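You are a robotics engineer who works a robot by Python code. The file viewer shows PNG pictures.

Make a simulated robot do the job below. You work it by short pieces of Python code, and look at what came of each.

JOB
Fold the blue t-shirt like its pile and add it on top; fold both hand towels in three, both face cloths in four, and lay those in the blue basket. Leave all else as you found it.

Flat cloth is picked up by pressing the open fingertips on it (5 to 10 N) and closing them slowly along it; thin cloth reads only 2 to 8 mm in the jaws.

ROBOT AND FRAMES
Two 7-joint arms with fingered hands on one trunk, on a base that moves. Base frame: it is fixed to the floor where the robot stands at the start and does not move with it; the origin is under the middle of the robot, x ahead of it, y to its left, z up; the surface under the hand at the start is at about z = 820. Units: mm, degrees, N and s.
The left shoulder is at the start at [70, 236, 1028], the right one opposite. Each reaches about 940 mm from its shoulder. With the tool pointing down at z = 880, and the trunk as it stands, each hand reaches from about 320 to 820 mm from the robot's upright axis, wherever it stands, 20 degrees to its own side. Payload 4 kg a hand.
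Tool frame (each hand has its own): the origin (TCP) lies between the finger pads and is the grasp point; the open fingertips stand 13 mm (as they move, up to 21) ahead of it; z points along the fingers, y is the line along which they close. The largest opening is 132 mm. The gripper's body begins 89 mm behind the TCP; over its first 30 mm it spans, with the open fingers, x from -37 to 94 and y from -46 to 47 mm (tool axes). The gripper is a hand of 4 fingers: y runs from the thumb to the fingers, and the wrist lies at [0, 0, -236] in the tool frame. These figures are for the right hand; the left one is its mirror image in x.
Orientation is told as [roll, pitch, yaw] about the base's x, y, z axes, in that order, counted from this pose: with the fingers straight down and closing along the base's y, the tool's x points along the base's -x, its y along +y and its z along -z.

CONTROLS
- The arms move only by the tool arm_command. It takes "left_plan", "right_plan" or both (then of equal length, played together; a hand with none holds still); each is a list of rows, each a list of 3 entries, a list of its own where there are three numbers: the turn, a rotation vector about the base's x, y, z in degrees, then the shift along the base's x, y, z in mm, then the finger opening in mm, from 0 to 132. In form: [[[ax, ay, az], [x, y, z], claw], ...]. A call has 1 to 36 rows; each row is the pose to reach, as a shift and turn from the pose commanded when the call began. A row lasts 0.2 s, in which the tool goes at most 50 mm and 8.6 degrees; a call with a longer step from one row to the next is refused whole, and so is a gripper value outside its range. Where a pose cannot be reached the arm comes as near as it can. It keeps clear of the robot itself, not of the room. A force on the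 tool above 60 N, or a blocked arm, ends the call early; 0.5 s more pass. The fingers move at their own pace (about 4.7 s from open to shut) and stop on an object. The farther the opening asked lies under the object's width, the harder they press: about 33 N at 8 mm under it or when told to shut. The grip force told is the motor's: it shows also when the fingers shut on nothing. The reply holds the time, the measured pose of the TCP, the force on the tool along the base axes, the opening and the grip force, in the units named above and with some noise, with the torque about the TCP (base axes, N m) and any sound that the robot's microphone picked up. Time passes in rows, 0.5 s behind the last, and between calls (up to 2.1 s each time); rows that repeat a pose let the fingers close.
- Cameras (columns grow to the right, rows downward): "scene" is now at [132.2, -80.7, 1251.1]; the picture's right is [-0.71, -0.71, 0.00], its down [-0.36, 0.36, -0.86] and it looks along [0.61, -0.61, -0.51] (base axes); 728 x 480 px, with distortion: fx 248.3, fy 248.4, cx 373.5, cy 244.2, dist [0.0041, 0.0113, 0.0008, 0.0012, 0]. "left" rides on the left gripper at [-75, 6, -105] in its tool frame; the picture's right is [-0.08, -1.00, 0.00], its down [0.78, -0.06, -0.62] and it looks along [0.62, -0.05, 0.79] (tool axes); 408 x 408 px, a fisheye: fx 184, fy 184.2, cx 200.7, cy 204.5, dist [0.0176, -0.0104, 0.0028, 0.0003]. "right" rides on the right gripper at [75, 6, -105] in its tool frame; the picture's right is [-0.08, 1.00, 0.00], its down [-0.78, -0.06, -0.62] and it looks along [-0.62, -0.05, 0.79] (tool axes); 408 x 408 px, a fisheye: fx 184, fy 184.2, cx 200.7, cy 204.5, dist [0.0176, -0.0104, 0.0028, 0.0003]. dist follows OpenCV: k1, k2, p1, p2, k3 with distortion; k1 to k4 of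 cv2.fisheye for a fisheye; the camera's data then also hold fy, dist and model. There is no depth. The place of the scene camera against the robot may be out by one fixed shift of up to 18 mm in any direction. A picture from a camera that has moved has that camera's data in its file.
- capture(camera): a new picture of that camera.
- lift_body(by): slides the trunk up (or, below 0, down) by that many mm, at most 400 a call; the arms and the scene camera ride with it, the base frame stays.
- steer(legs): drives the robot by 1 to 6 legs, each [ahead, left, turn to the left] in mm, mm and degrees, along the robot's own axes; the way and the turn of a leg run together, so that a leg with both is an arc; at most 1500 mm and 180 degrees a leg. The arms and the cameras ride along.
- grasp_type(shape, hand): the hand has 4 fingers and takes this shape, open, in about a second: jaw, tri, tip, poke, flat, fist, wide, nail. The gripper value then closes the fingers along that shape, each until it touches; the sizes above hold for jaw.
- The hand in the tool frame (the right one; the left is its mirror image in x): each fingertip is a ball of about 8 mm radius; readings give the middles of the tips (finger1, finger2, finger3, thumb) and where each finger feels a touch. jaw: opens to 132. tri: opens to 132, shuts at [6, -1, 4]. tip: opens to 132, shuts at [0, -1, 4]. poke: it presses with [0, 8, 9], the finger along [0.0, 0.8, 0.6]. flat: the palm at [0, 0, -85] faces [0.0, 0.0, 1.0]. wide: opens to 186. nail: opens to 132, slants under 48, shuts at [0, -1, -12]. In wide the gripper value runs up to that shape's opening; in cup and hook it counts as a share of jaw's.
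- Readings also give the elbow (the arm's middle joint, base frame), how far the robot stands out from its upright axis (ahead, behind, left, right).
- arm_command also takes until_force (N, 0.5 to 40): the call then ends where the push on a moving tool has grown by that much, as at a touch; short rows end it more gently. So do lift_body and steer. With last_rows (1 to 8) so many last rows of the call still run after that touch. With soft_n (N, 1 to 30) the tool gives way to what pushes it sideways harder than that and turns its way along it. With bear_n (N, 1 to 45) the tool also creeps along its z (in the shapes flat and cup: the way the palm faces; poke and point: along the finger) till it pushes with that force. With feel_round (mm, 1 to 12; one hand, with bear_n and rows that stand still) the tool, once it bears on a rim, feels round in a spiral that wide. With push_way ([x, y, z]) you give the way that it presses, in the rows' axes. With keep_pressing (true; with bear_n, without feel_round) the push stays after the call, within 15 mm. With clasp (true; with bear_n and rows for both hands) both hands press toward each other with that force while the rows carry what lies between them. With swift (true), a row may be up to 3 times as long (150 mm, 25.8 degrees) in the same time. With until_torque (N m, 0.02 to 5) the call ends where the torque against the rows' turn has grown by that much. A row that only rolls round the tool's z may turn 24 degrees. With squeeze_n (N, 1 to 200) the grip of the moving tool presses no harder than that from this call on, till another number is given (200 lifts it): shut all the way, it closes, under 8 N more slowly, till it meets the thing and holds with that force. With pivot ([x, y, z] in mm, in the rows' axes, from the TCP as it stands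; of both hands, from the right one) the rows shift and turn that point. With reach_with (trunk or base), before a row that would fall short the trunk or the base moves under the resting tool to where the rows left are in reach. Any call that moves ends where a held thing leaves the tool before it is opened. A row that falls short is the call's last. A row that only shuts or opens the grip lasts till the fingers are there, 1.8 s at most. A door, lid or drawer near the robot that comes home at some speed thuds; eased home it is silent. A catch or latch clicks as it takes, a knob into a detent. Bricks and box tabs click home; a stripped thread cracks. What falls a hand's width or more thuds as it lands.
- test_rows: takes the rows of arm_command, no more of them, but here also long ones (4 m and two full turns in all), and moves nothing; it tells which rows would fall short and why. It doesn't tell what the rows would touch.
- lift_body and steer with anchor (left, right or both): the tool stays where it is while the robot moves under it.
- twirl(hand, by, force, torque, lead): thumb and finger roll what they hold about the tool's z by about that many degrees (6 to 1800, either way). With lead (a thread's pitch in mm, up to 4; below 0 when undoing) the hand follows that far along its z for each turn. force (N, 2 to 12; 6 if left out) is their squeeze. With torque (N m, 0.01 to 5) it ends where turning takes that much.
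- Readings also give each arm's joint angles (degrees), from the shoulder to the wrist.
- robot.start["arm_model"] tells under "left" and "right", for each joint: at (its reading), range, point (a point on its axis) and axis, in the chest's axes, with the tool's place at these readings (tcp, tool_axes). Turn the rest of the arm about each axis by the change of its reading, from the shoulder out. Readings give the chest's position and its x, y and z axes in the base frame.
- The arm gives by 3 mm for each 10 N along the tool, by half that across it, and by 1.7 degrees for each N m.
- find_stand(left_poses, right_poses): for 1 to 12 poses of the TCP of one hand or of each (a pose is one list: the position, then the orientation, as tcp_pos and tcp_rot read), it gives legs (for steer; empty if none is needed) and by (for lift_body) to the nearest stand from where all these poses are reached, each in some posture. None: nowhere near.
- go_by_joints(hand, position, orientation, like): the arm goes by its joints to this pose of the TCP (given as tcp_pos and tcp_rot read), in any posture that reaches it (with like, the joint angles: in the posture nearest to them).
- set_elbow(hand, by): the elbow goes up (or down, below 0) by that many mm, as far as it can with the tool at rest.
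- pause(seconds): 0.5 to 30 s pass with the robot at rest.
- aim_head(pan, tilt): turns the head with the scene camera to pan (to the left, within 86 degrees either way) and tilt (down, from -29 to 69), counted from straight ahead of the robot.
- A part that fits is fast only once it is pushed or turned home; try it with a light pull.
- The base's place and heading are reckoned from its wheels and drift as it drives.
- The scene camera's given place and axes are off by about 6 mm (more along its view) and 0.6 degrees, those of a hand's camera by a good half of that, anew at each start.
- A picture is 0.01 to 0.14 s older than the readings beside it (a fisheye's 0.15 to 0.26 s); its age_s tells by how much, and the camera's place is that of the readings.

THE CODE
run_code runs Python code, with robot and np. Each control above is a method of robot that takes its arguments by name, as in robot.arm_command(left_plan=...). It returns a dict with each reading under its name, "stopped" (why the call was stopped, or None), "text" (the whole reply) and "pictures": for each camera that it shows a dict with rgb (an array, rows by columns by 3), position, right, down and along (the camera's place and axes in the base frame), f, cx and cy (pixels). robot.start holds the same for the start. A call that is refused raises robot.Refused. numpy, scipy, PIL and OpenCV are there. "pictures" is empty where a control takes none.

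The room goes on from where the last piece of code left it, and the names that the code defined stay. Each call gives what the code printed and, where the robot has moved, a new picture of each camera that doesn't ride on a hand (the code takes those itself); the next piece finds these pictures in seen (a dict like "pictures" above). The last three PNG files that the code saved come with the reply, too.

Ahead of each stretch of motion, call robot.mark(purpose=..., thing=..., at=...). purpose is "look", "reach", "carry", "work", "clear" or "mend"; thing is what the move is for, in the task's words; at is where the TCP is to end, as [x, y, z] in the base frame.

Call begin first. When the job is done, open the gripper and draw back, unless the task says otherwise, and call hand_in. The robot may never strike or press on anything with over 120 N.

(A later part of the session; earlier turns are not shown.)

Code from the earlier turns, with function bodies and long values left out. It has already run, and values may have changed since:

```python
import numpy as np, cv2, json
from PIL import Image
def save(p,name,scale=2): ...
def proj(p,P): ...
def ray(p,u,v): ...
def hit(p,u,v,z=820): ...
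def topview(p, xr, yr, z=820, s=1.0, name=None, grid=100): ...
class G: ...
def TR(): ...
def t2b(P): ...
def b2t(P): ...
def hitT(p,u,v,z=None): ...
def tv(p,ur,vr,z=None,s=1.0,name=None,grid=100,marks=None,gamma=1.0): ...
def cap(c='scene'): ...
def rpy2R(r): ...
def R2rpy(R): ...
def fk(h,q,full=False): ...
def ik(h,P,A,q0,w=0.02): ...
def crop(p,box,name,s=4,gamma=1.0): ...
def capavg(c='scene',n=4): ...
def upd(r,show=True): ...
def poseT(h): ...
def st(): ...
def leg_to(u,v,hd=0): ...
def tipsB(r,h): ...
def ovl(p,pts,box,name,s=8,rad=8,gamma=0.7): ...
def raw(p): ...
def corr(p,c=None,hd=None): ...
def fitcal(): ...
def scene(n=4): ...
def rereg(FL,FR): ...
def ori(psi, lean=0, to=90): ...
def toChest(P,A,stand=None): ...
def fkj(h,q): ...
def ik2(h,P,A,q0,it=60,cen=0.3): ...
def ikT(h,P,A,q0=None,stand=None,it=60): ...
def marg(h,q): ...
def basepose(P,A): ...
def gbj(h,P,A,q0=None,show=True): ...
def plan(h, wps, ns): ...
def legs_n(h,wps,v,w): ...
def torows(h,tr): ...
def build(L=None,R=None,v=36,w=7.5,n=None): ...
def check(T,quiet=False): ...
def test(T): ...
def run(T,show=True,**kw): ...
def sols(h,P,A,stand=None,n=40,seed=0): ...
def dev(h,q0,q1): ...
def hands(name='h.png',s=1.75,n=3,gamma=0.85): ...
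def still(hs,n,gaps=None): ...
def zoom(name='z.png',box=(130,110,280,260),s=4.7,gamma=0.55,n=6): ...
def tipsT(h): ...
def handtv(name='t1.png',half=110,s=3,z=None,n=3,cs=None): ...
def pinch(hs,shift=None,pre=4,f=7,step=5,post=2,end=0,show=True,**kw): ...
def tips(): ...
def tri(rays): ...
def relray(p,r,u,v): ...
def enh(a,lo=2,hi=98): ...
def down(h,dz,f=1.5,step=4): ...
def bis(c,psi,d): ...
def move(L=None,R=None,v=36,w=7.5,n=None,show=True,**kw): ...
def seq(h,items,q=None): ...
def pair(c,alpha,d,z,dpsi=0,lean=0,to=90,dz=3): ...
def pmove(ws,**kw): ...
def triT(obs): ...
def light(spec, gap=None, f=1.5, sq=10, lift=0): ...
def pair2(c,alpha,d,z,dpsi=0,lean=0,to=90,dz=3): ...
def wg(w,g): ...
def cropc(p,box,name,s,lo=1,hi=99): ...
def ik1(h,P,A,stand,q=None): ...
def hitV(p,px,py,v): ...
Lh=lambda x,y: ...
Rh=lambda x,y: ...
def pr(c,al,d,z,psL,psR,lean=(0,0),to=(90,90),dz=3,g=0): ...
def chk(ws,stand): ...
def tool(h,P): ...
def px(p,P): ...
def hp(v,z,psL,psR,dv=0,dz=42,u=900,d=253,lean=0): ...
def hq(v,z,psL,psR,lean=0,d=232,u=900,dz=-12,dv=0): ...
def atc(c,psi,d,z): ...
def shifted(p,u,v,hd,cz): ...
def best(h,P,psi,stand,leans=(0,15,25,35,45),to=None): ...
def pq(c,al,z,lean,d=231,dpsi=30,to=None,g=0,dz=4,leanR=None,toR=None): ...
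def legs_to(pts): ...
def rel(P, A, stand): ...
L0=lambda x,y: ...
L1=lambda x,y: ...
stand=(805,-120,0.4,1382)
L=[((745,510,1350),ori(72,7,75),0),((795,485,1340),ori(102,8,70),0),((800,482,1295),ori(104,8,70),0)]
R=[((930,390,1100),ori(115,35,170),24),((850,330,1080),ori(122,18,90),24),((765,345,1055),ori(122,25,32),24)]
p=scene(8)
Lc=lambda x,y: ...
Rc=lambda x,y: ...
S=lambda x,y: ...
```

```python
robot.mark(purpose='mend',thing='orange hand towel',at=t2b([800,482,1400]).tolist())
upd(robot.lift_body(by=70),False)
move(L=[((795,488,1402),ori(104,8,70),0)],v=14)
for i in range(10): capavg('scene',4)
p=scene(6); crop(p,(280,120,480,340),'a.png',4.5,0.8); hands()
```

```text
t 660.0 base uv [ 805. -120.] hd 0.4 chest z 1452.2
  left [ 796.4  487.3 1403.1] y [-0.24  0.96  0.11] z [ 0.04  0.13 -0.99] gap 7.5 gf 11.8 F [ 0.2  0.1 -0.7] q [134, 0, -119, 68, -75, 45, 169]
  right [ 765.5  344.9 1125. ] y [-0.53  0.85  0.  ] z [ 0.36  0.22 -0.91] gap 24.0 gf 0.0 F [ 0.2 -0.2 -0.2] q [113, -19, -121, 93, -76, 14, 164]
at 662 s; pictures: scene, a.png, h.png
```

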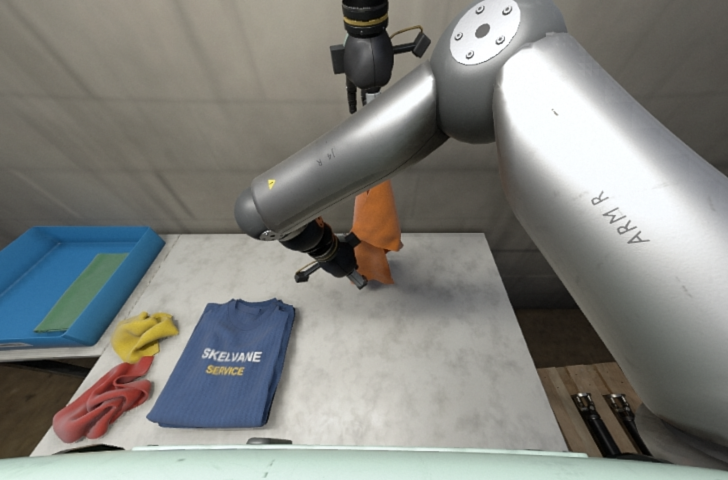

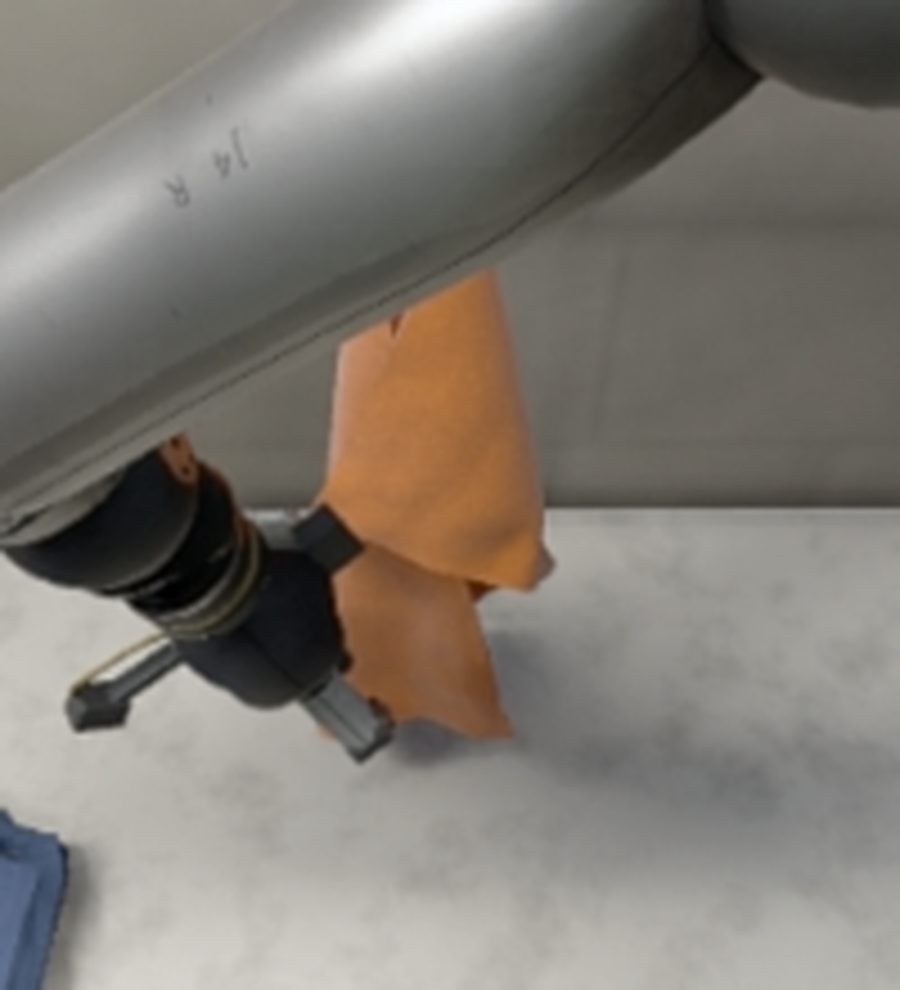

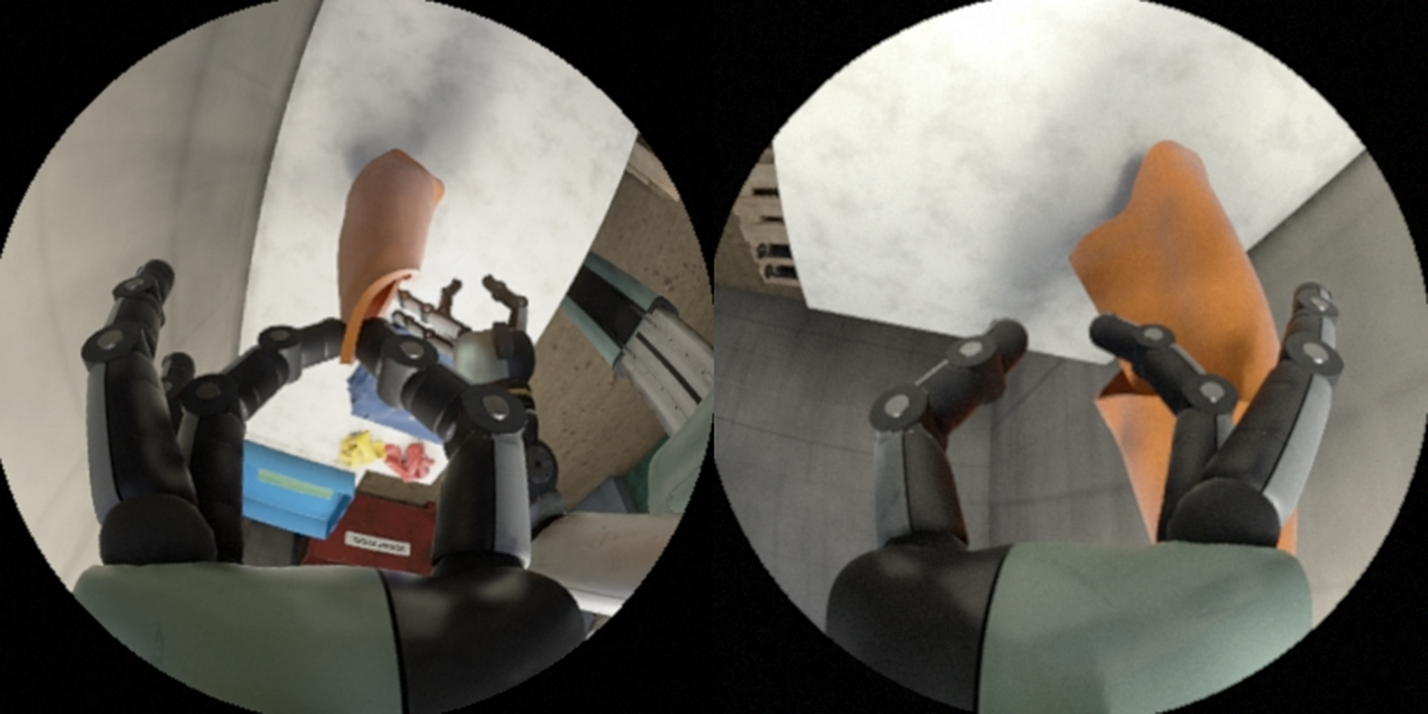

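```python
stand=(805,-120,0.4,1452)
for c in ((796,487),(830,470),(850,450),(860,420)):
    for psL in (104,85,65):
        e,m,q=ik1('left',[*c,1400],ori(psL,8,50),stand); print('L',c,psL,round(e),round(m),q.round().astype(int).tolist())
    Q=np.array([c[0]-45,c[1]-40,1148.])
    for ps,lean in ((122,20),(110,15),(100,15),(90,12)):
        e,m,q=ik1('right',Q,ori(ps,lean,15),stand); print('     R',Q,ps,lean,round(e),round(m),q.round().astype(int).tolist())
G.L=capavg('left',10); p=scene(10)
crop(G.L,(170,70,310,210),'a.png',7,0.7); cropc(p,(335,190,415,295),'b.png',9,1,70)
```

```text
L (796, 487) 104 0 5 [131, 1, -118, 66, -76, 46, 167]
L (796, 487) 85 0 16 [135, 0, -124, 69, -68, 50, 153]
L (796, 487) 65 0 20 [136, 0, -127, 70, -64, 52, 135]
     R [ 751.  447. 1148.] 122 20 3 1 [105, -22, -123, 55, -83, 24, 130]
     R [ 751.  447. 1148.] 110 15 0 3 [109, -20, -128, 61, -74, 31, 147]
     R [ 751.  447. 1148.] 100 15 0 3 [108, -20, -126, 60, -76, 29, 156]
     R [ 751.  447. 1148.] 90 12 0 7 [106, -16, -121, 61, -77, 25, 164]
L (830, 470) 104 0 2 [131, -1, -114, 66, -78, 44, 170]
L (830, 470) 85 0 15 [135, -2, -121, 69, -69, 49, 156]
L (830, 470) 65 0 20 [137, -3, -124, 71, -63, 51, 140]
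     R [ 785.  430. 1148.] 122 20 0 5 [112, -18, -129, 71, -74, 28, 140]
     R [ 785.  430. 1148.] 110 15 0 10 [112, -13, -125, 74, -72, 26, 152]
     R [ 785.  430. 1148.] 100 15 0 10 [110, -12, -123, 73, -74, 24, 161]
     R [ 785.  430. 1148.] 90 12 0 3 [108, -8, -118, 74, -77, 20, 169]
L (850, 450) 104 1 1 [128, -2, -106, 66, -83, 38, 171]
L (850, 450) 85 0 12 [135, -2, -117, 71, -70, 47, 160]
L (850, 450) 65 0 20 [138, -3, -121, 73, -63, 50, 144]
     R [ 805.  410. 1148.] 122 20 0 9 [114, -14, -128, 81, -72, 26, 145]
     R [ 805.  410. 1148.] 110 15 0 13 [113, -8, -124, 83, -71, 23, 156]
     R [ 805.  410. 1148.] 100 15 0 7 [111, -7, -121, 82, -74, 21, 165]
     R [ 805.  410. 1148.] 90 12 0 1 [105, -2, -112, 82, -81, 14, 171]
L (860, 420) 104 45 1 [124, 0, -94, 68, -83, 30, 171]
L (860, 420) 85 0 8 [135, 0, -112, 78, -72, 44, 164]
L (860, 420) 65 0 20 [139, -1, -117, 80, -64, 48, 148]
     R [ 815.  380. 1148.] 122 20 0 12 [116, -11, -126, 90, -71, 24, 151]
     R [ 815.  380. 1148.] 110 15 0 10 [114, -5, -122, 92, -71, 21, 162]
     R [ 815.  380. 1148.] 100 15 0 2 [112, -4, -119, 91, -75, 18, 170]
     R [ 815.  380. 1148.] 90 12 11 1 [104, 1, -110, 86, -83, 13, 171]
at 662 s; pictures: a.png, b.png
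```

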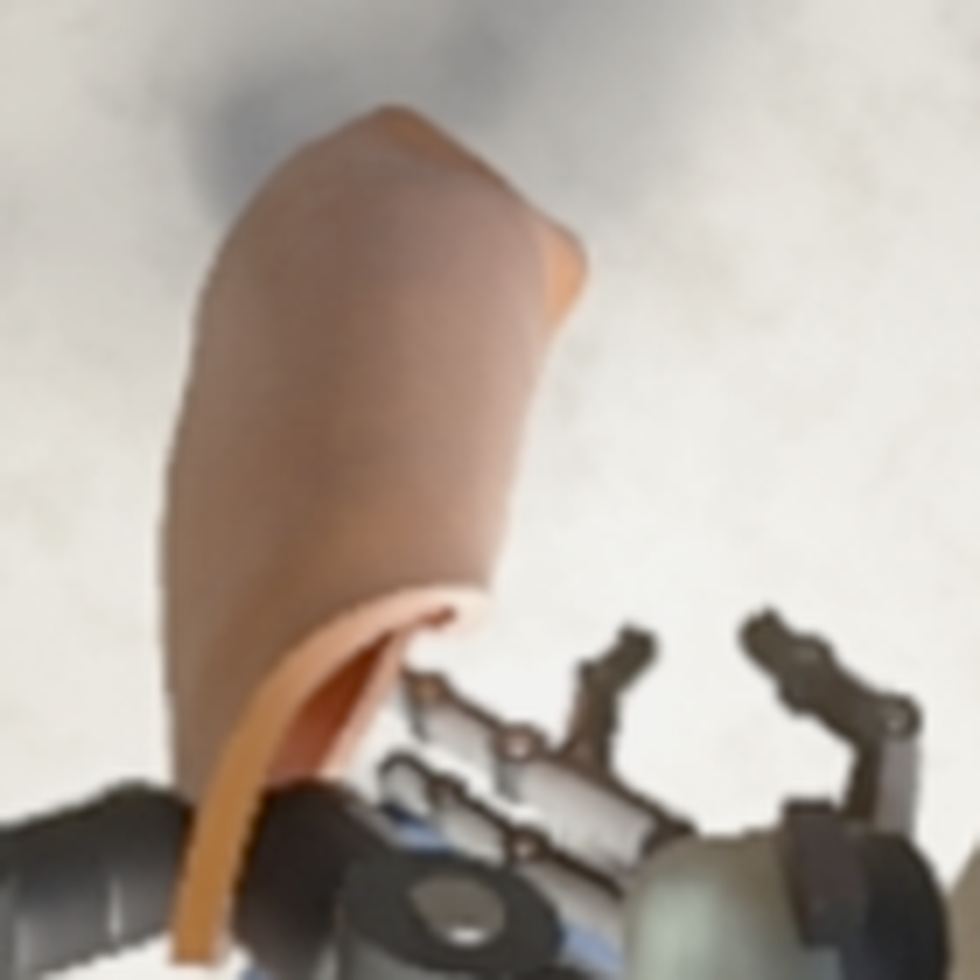

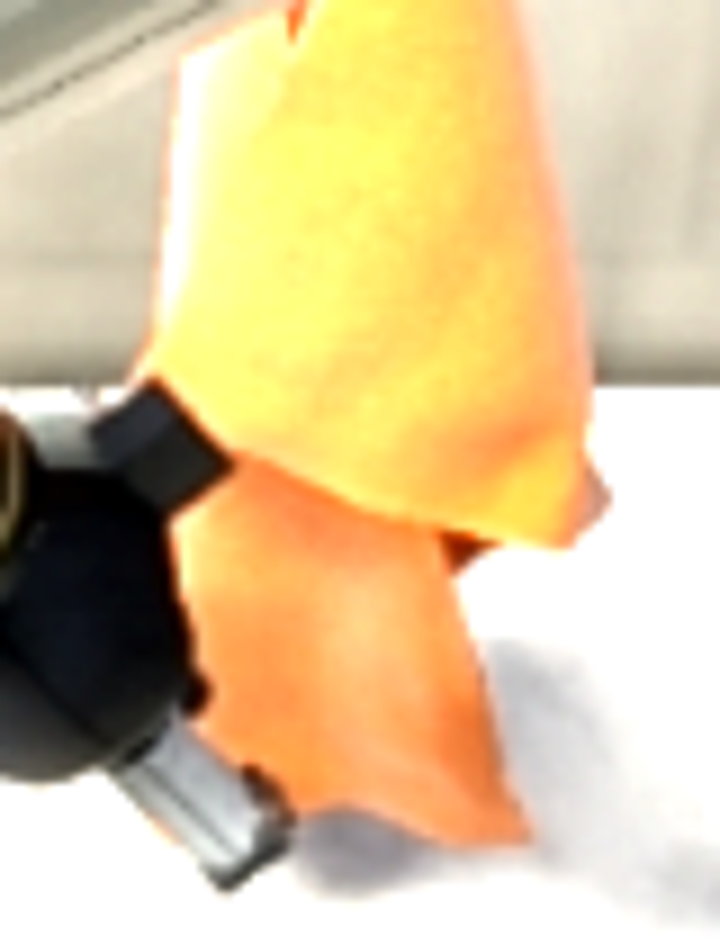

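```python
robot.mark(purpose='reach',thing='orange hand towel',at=t2b([745,410,1150]).tolist())
L=[((835,472,1402),ori(78,8,50),0),((862,460,1400),ori(52,8,40),0)]
R=[((755,365,1140),ori(113,18,20),32),((748,400,1152),ori(102,13,12),40)]
for h,W in (('left',L),('right',R)): seq(h,[(stand,np.array(w[0],float),w[1]) for w in W])
move(L=L,R=R,n=[5,6])
for i in range(10): capavg('scene',4)
p=scene(6); crop(p,(280,120,480,340),'a.png',4.5,0.8); hands(n=6)
```

```text
left (805, -120, 0.4, 1452) [ 835.  472. 1402.] err 0 0 m 17 [136, -4, -123, 68, -67, 51, 150]
   left (805, -120, 0.4, 1452) [ 862.  460. 1400.] err 0 0 m 17 [137, -6, -124, 69, -61, 54, 131]
   right (805, -120, 0.4, 1452) [ 755.  365. 1140.] err 0 0 m 7 [112, -16, -121, 84, -74, 22, 162]
   right (805, -120, 0.4, 1452) [ 748.  400. 1152.] err 0 0 m 9 [111, -14, -120, 74, -75, 25, 163]
t 664.9 base uv [ 805. -120.] hd 0.4 chest z 1451.2
  left [ 862.4  460.  1399.7] y [0.61 0.78 0.14] z [ 0.11  0.09 -0.99] gap 7.5 gf 12.4 F [ 0.2  0.1 -0.6] q [138, -5, -122, 71, -61, 52, 132]
  right [ 749.6  399.7 1152.3] y [-0.21  0.98  0.  ] z [ 0.22  0.05 -0.97] gap 38.3 gf 0.1 F [ 0.3 -0.7 -0.3] q [111, -13, -118, 78, -76, 24, 164]
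at 668 s; pictures: scene, a.png, h.png
```

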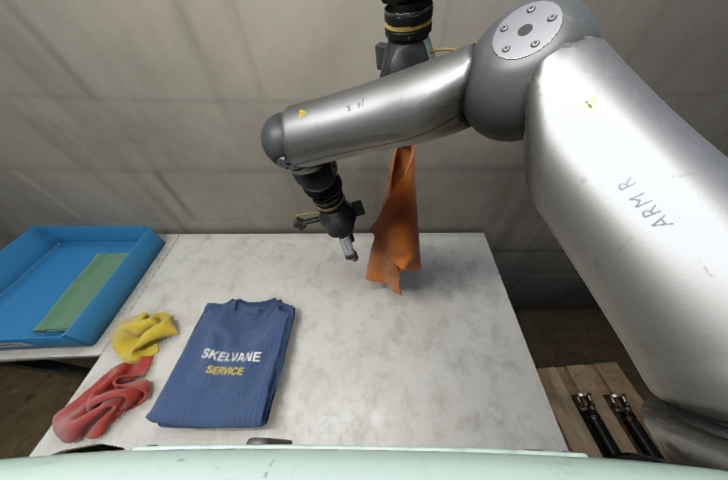

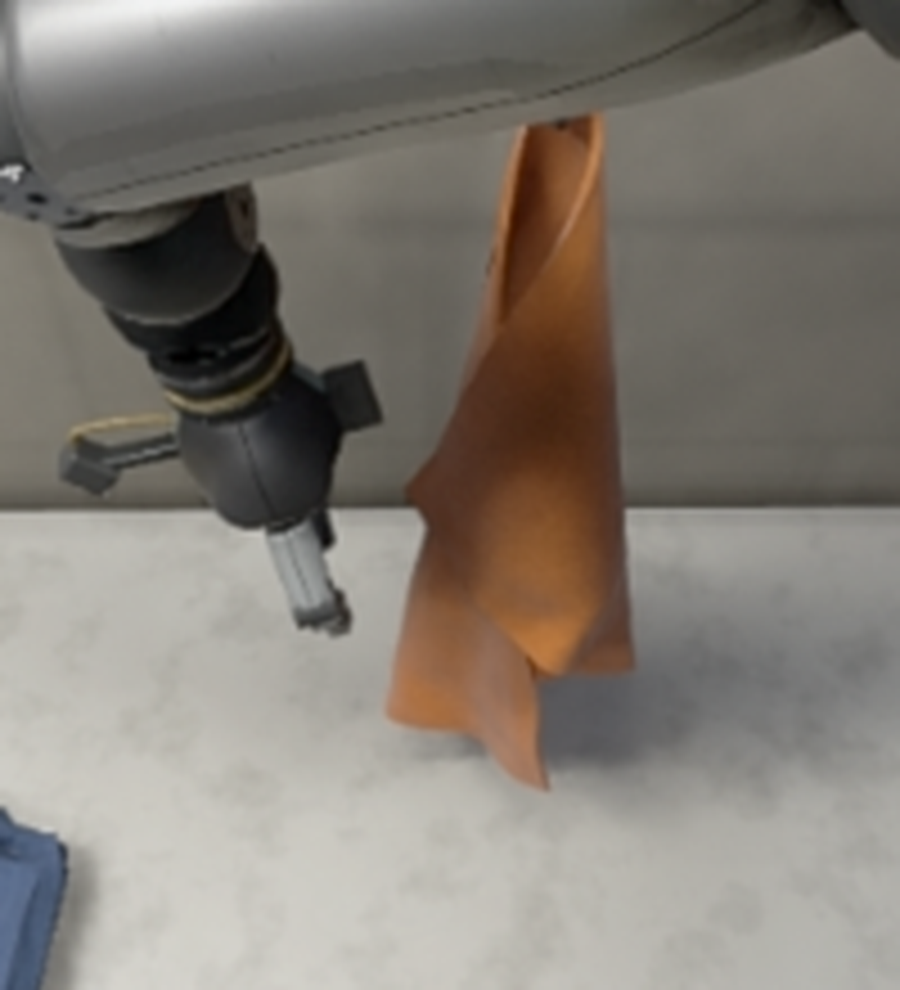

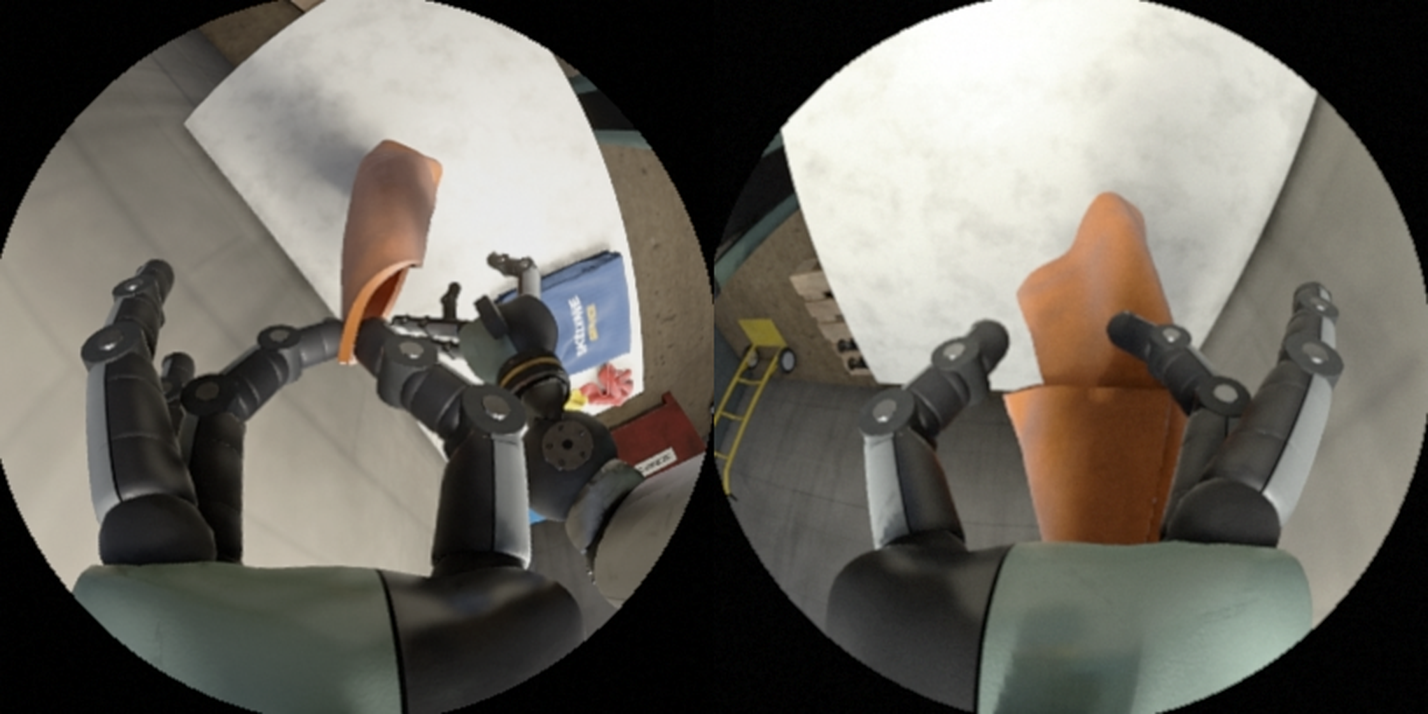

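```python
G.R=capavg('right',10); p=scene(10); G.L=capavg('left',6)
crop(G.R,(150,170,300,320),'a.png',6,0.7); cropc(p,(355,190,430,300),'b.png',9,1,70)
S=lambda x,y:(p,280+x/4.5,120+y/4.5); Rh=lambda x,y:(G.R,x/1.75-408,y/1.75)
print('Q',triT([S(405,495),Rh(1172,392)]),'lobe',triT([S(552,675),Rh(1003,393)]))
for xy in ((440,545),(470,590),(510,640)):
    best_=min([(triT([S(*xy),Rh(x,387)])[1][0],x) for x in range(1010,1172,3)]); print(xy,best_,triT([S(*xy),Rh(best_[1],387)])[0])
```

```text
Q (array([ 795.,  468., 1141.]), [2.1, 2.1]) lobe (array([ 879.,  368., 1097.]), [0.7, 0.7])
(440, 545) (0.2, 1109) [ 816.  438. 1127.]
(470, 590) (0.2, 1067) [ 833.  414. 1117.]
(510, 640) (0.0, 1028) [ 856.  388. 1104.]
at 668 s; pictures: a.png, b.png
```

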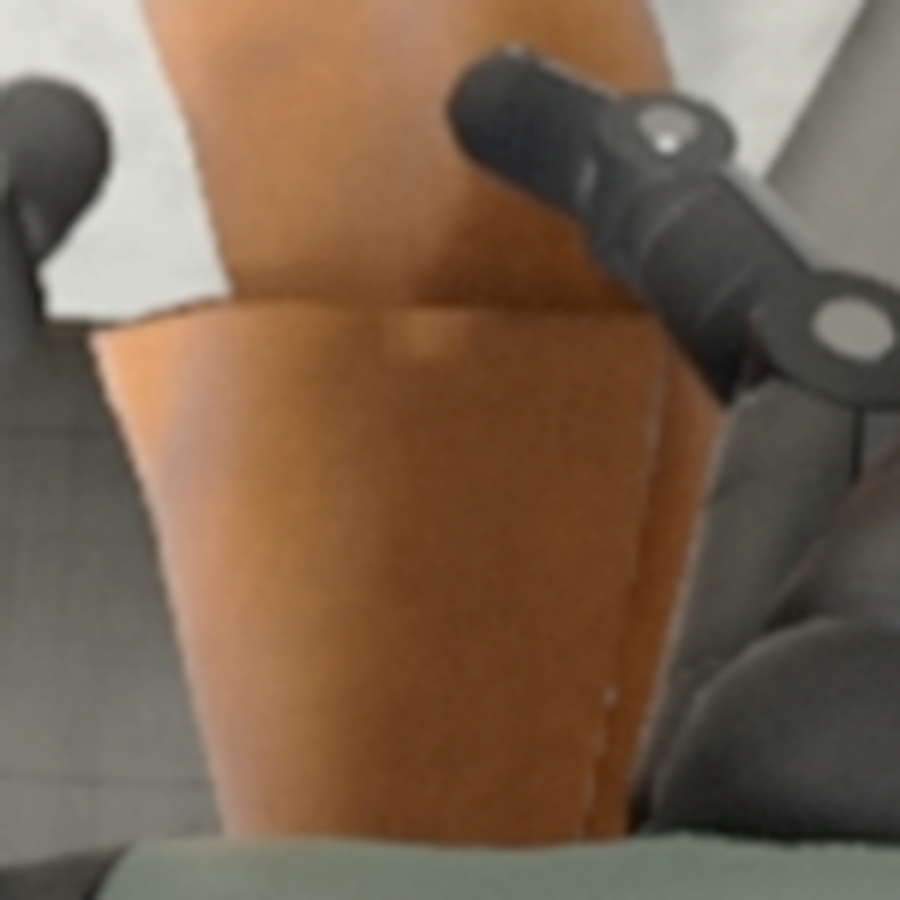

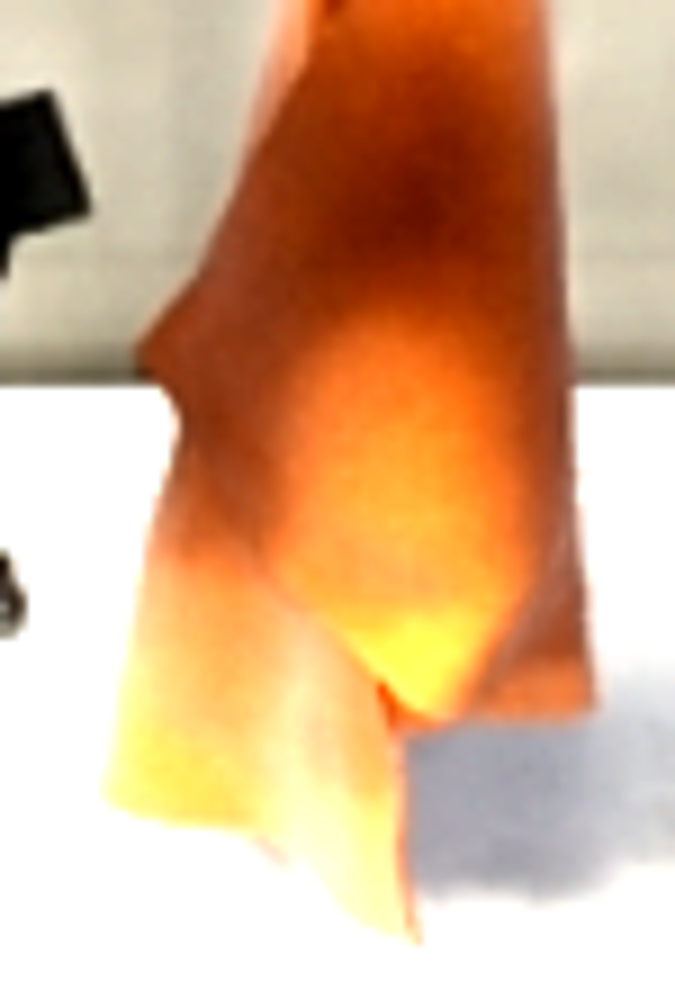

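```python
robot.mark(purpose='mend',thing='orange hand towel',at=t2b([930,480,1160]).tolist())
L=[((862,470,1402),ori(20,6,40),0),((840,475,1402),ori(-25,4,40),0),((790,475,1402),ori(-65,3,60),0),((765,470,1402),ori(-100,3,60),0)]
R=[((780,300,1130),ori(122,10,60),30),((920,280,1130),ori(125,15,160),26),((990,380,1150),ori(115,40,188),24),((935,480,1165),ori(102,57,192),24)]
for h,W in (('left',L),('right',R)): seq(h,[(stand,np.array(w[0],float),w[1]) for w in W])
move(L=L,R=R,v=32)
for i in range(12): capavg('scene',4)
p=scene(6); crop(p,(280,100,480,320),'a.png',4.5,0.8); hands(n=6)
```

```text
left (805, -120, 0.4, 1452) [ 862.  470. 1402.] err 0 0 m 13 [137, -10, -130, 63, -59, 60, 97]
   left (805, -120, 0.4, 1452) [ 840.  475. 1402.] err 0 0 m 13 [138, -10, -134, 63, -59, 63, 49]
   left (805, -120, 0.4, 1452) [ 790.  475. 1402.] err 0 0 m 14 [138, -5, -133, 68, -63, 60, 4]
   left (805, -120, 0.4, 1452) [ 765.  470. 1402.] err 0 0 m 15 [139, -1, -132, 72, -65, 57, -32]
   right (805, -120, 0.4, 1452) [ 780.  300. 1130.] err 0 0 m 4 [110, 0, -113, 111, -69, 5, 168]
   right (805, -120, 0.4, 1452) [ 920.  280. 1130.] err 0 0 m 10 [107, 45, -115, 134, -58, -4, 141]
   right (805, -120, 0.4, 1452) [ 990.  380. 1150.] err 0 0 m 34 [97, 60, -110, 103, -50, 33, 115]
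   right (805, -120, 0.4, 1452) [ 935.  480. 1165.] err 0 0 m 39 [89, 41, -106, 70, -45, 57, 124]
t 674.0 base uv [ 805. -120.] hd 0.4 chest z 1452.1
  left [ 763.5  471.2 1401.6] y [-0.17 -0.98 -0.04] z [ 0.03  0.04 -1.  ] gap 7.3 gf 12.5 F [ 0.2 -0.2 -0.6] q [142, 0, -134, 76, -58, 59, -27]
  right [ 933.8  480.8 1164.9] y [-0.21  0.98 -0.  ] z [-0.82 -0.18 -0.55] gap 23.5 gf 0.0 F [ 0.1 -0.6  0.1] q [93, 43, -114, 75, -34, 58, 133]
at 679 s; pictures: scene, a.png, h.png
```

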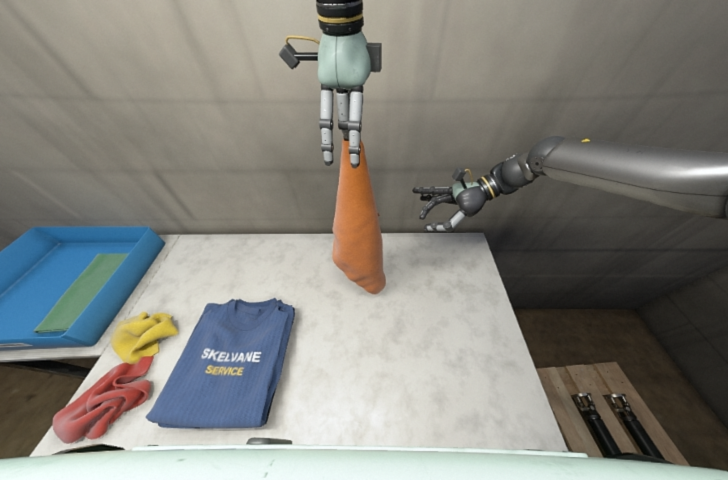

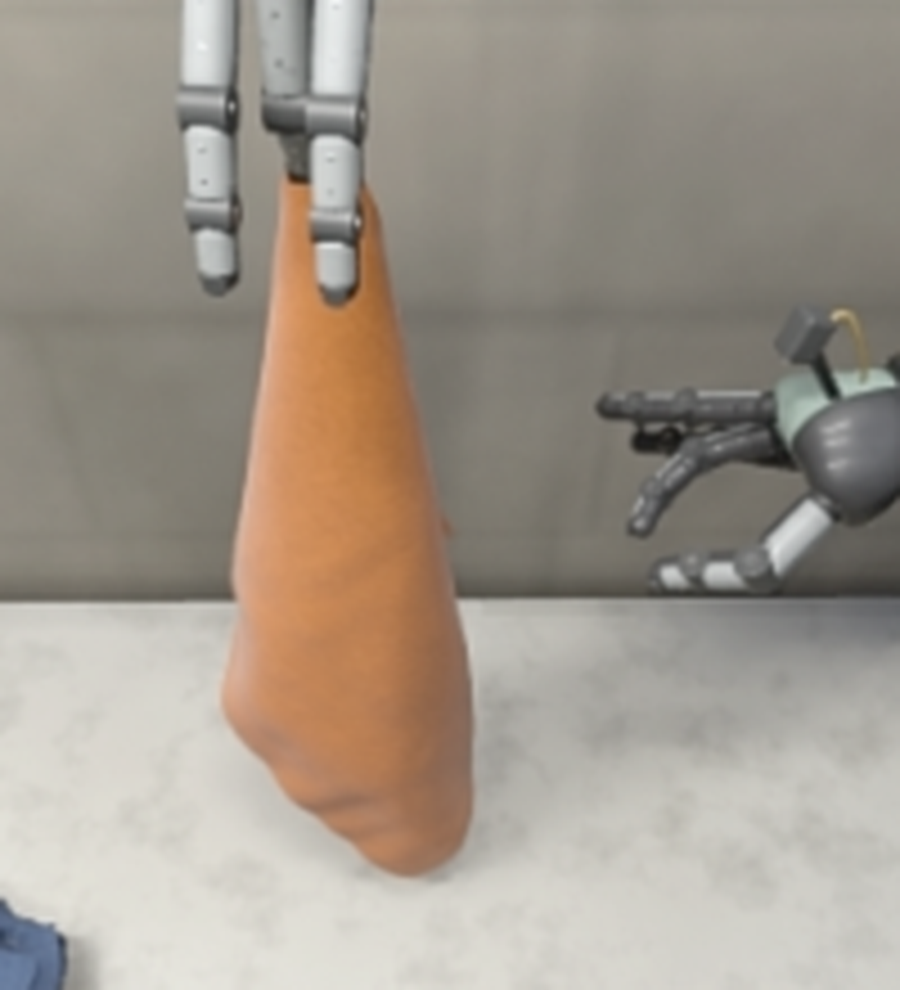

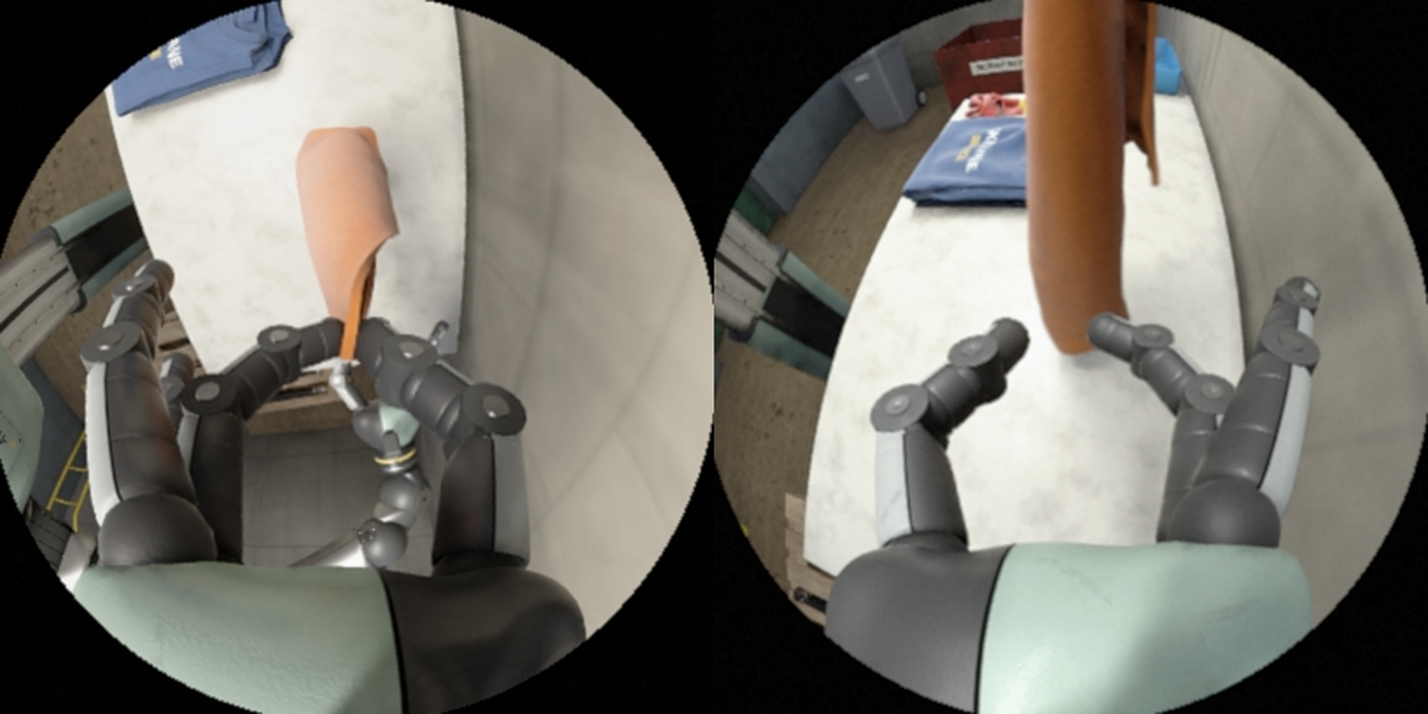

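```python
G.R=capavg('right',8); p=scene(8); G.L=capavg('left',6)
crop(G.R,(190,0,290,130),'a.png',7,0.7)
S=lambda x,y:(p,280+x/4.5,100+y/4.5); Rh=lambda x,y:(G.R,x/1.75-408,y/1.75); Lh=lambda x,y:(G.L,x/1.75,y/1.75)
print('Q',triT([S(452,535),Rh(1158,185)]),triT([Lh(398,233),Rh(1158,185)]))
print('lower edge',triT([Lh(388,180),Rh(1137,143)]),triT([Lh(380,150),Rh(1130,140)]))
print('inner fold',triT([Lh(375,262),Rh(1095,60)]))
```

```text
Q (array([ 821.,  512., 1147.]), [8.2, 8.2]) (array([ 805.,  526., 1142.]), [6.3, 6.3])
lower edge (array([ 744.,  514., 1135.]), [9.9, 9.9]) (array([ 710.,  509., 1116.]), [10.5, 10.5])
inner fold (array([ 806.,  487., 1226.]), [9.0, 9.0])
at 682 s; pictures: a.png
```

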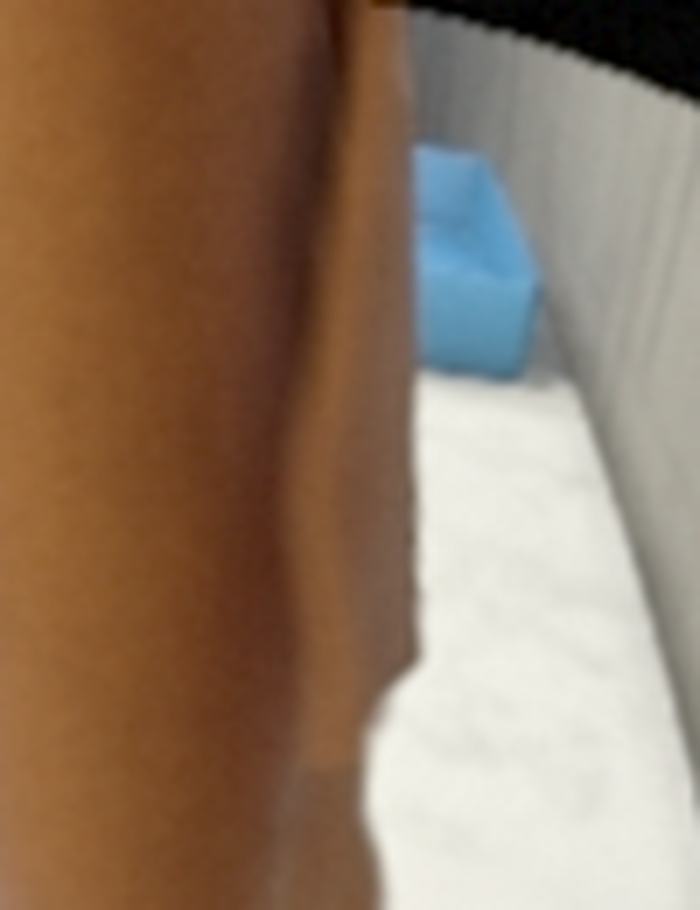

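```python
ims=[]
for i in range(6):
    upd(robot.pause(seconds=1.3),False); q_=capavg('right',1); ims.append(q_['rgb'][0:150,160:290])
Image.fromarray(np.hstack(ims)).resize((1560,300),Image.LANCZOS).save('a.png'); st()
```

```text
t 690.8 base uv [ 805. -120.] hd 0.4 chest z 1452.1
  left [ 764.2  470.6 1401.8] y [-0.17 -0.98 -0.04] z [ 0.03  0.04 -1.  ] gap 7.3 gf 12.1 F [-0.1 -0.1 -0.7] q [142, 0, -134, 76, -58, 59, -26]
  right [ 934.6  480.5 1165.2] y [-0.21  0.98 -0.  ] z [-0.82 -0.18 -0.55] gap 23.5 gf 0.1 F [ 0.1 -0.4 -0.2] q [93, 43, -114, 75, -34, 58, 132]
at 691 s; pictures: scene, a.png
```

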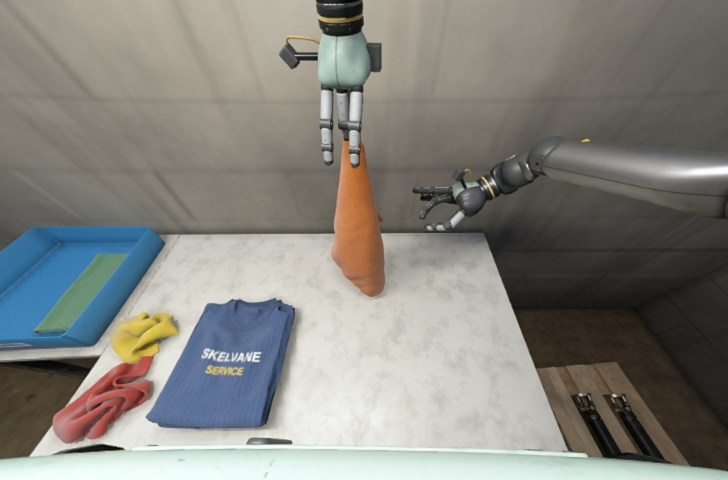

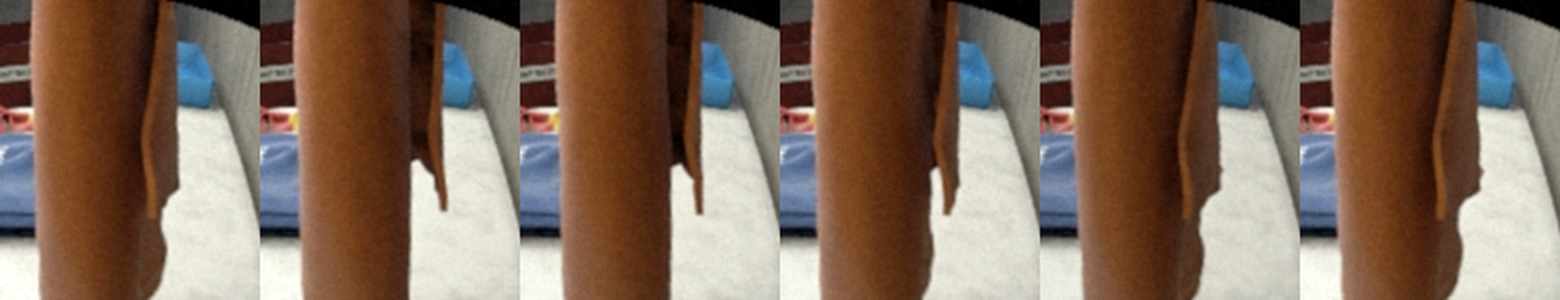

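```python
import inspect
st()
```

```text
t 690.8 base uv [ 805. -120.] hd 0.4 chest z 1452.1
  left [ 764.2  470.6 1401.8] y [-0.17 -0.98 -0.04] z [ 0.03  0.04 -1.  ] gap 7.3 gf 12.1 F [-0.1 -0.1 -0.7] q [142, 0, -134, 76, -58, 59, -26]
  right [ 934.6  480.5 1165.2] y [-0.21  0.98 -0.  ] z [-0.82 -0.18 -0.55] gap 23.5 gf 0.1 F [ 0.1 -0.4 -0.2] q [93, 43, -114, 75, -34, 58, 132]
at 691 s; pictures: none, as the robot has not moved
```

```python
p=scene(2); crop(p,(200,60,560,400),'s.png',3,0.85)
hands('h.png',n=1)
print(robot.pause.__doc__)
```

```text
None
at 693 s; pictures: s.png, h.png
```

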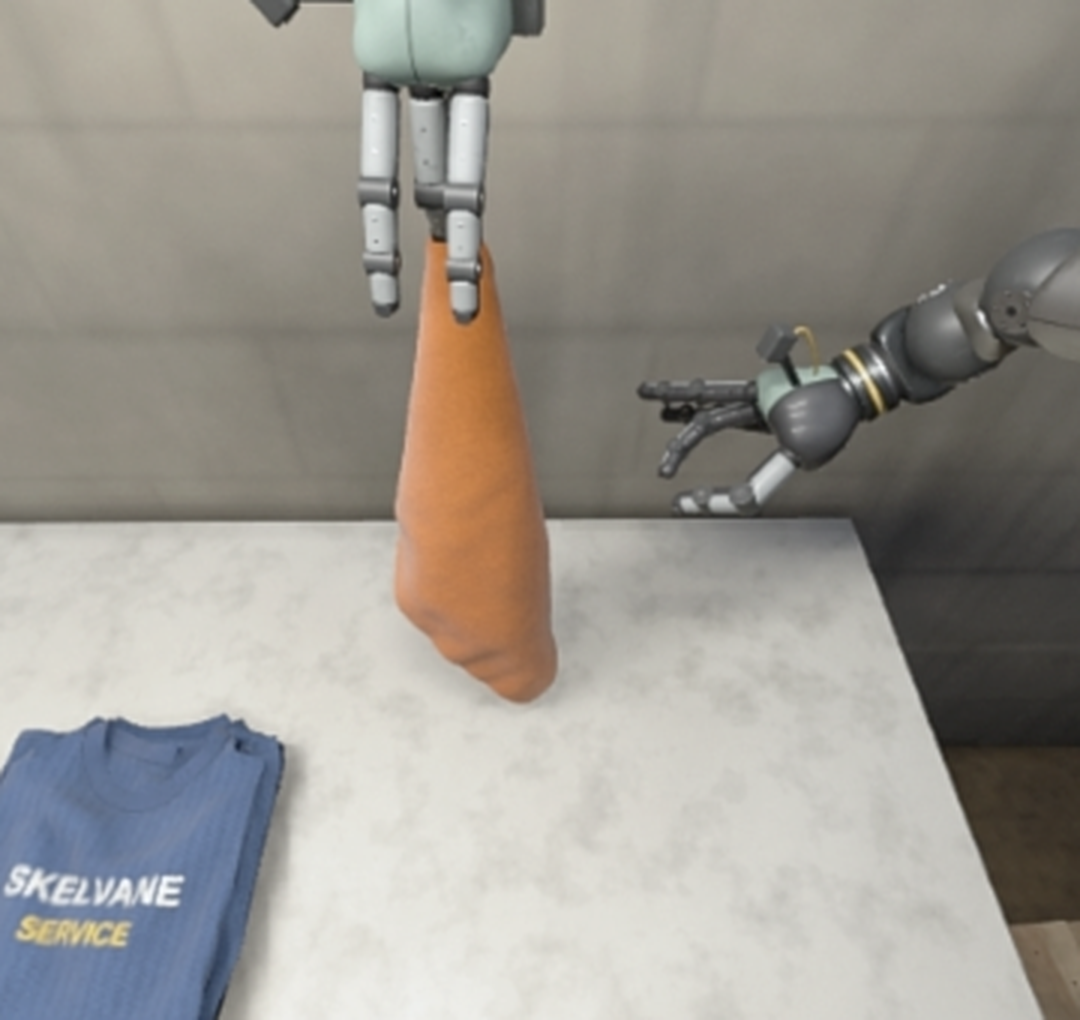

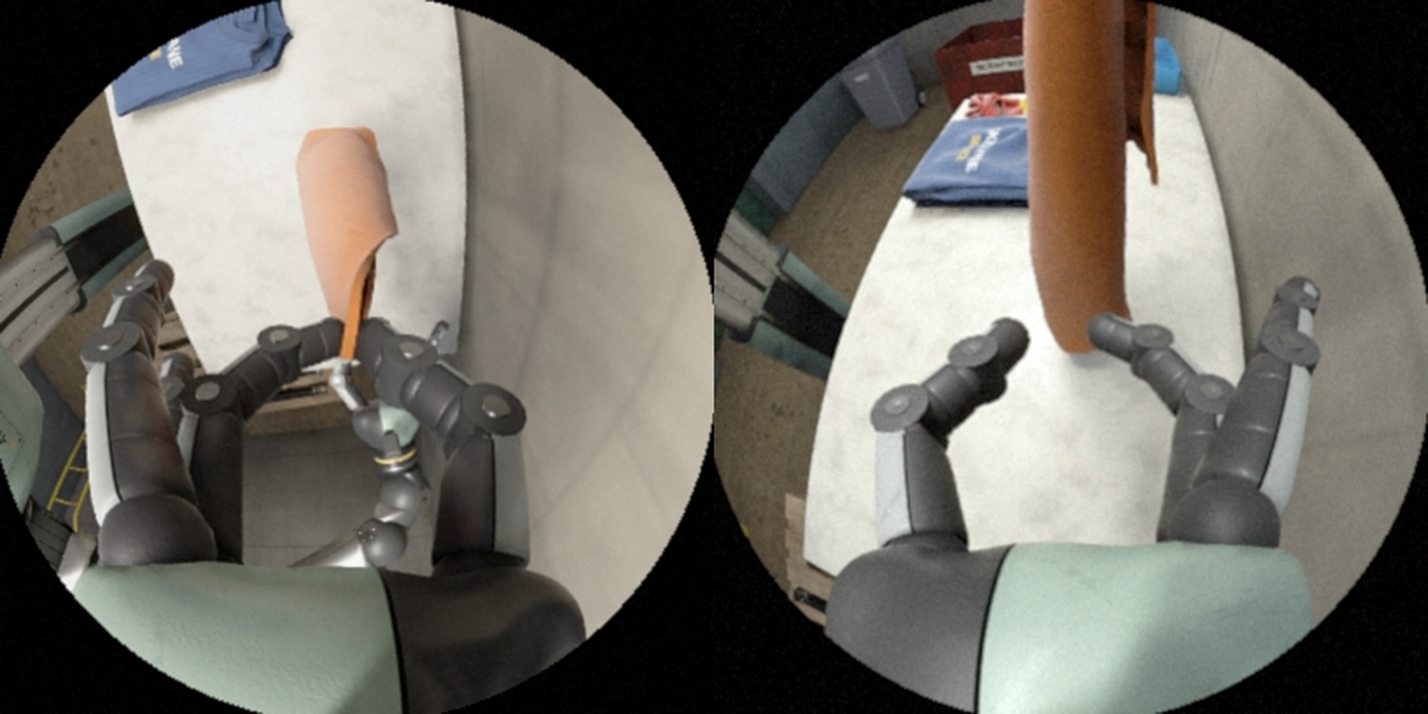

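```python
ps=[cap('right') for i in range(8)]
ims=[(255*(q['rgb'][0:230,150:290]/255.)**0.7).astype(np.uint8) for q in ps]
a=np.hstack(ims); Image.fromarray(a).resize((int(a.shape[1]*1.6),int(a.shape[0]*1.6)),Image.LANCZOS).save('h.png')
print([q.get('age_s') for q in ps], ps[0].keys())
```

```text
[0.235, 0.235, 0.235, 0.235, 0.235, 0.235, 0.235, 0.235] dict_keys(['position', 'right', 'down', 'along', 'f', 'cx', 'cy', 'fy', 'dist', 'model', 'age_s', 'rgb'])
at 693 s; pictures: h.png
```

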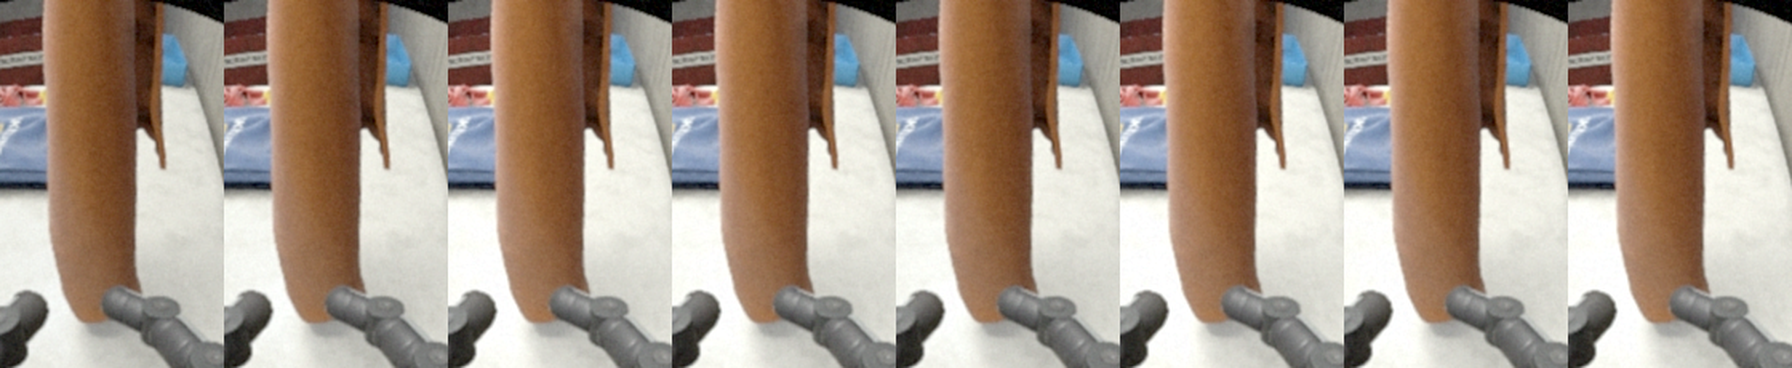

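```python
R0=ps[-1]
hands('h.png',n=3)
crop(G.R,(180,0,320,200),'t1.png',5,0.65)
crop(G.L,(150,60,260,220),'t2.png',6,0.85)
print(np.abs(G.R['rgb'].astype(float)-R0['rgb']).mean())
```

```text
7.596437267717545
at 693 s; pictures: h.png, t1.png, t2.png
```

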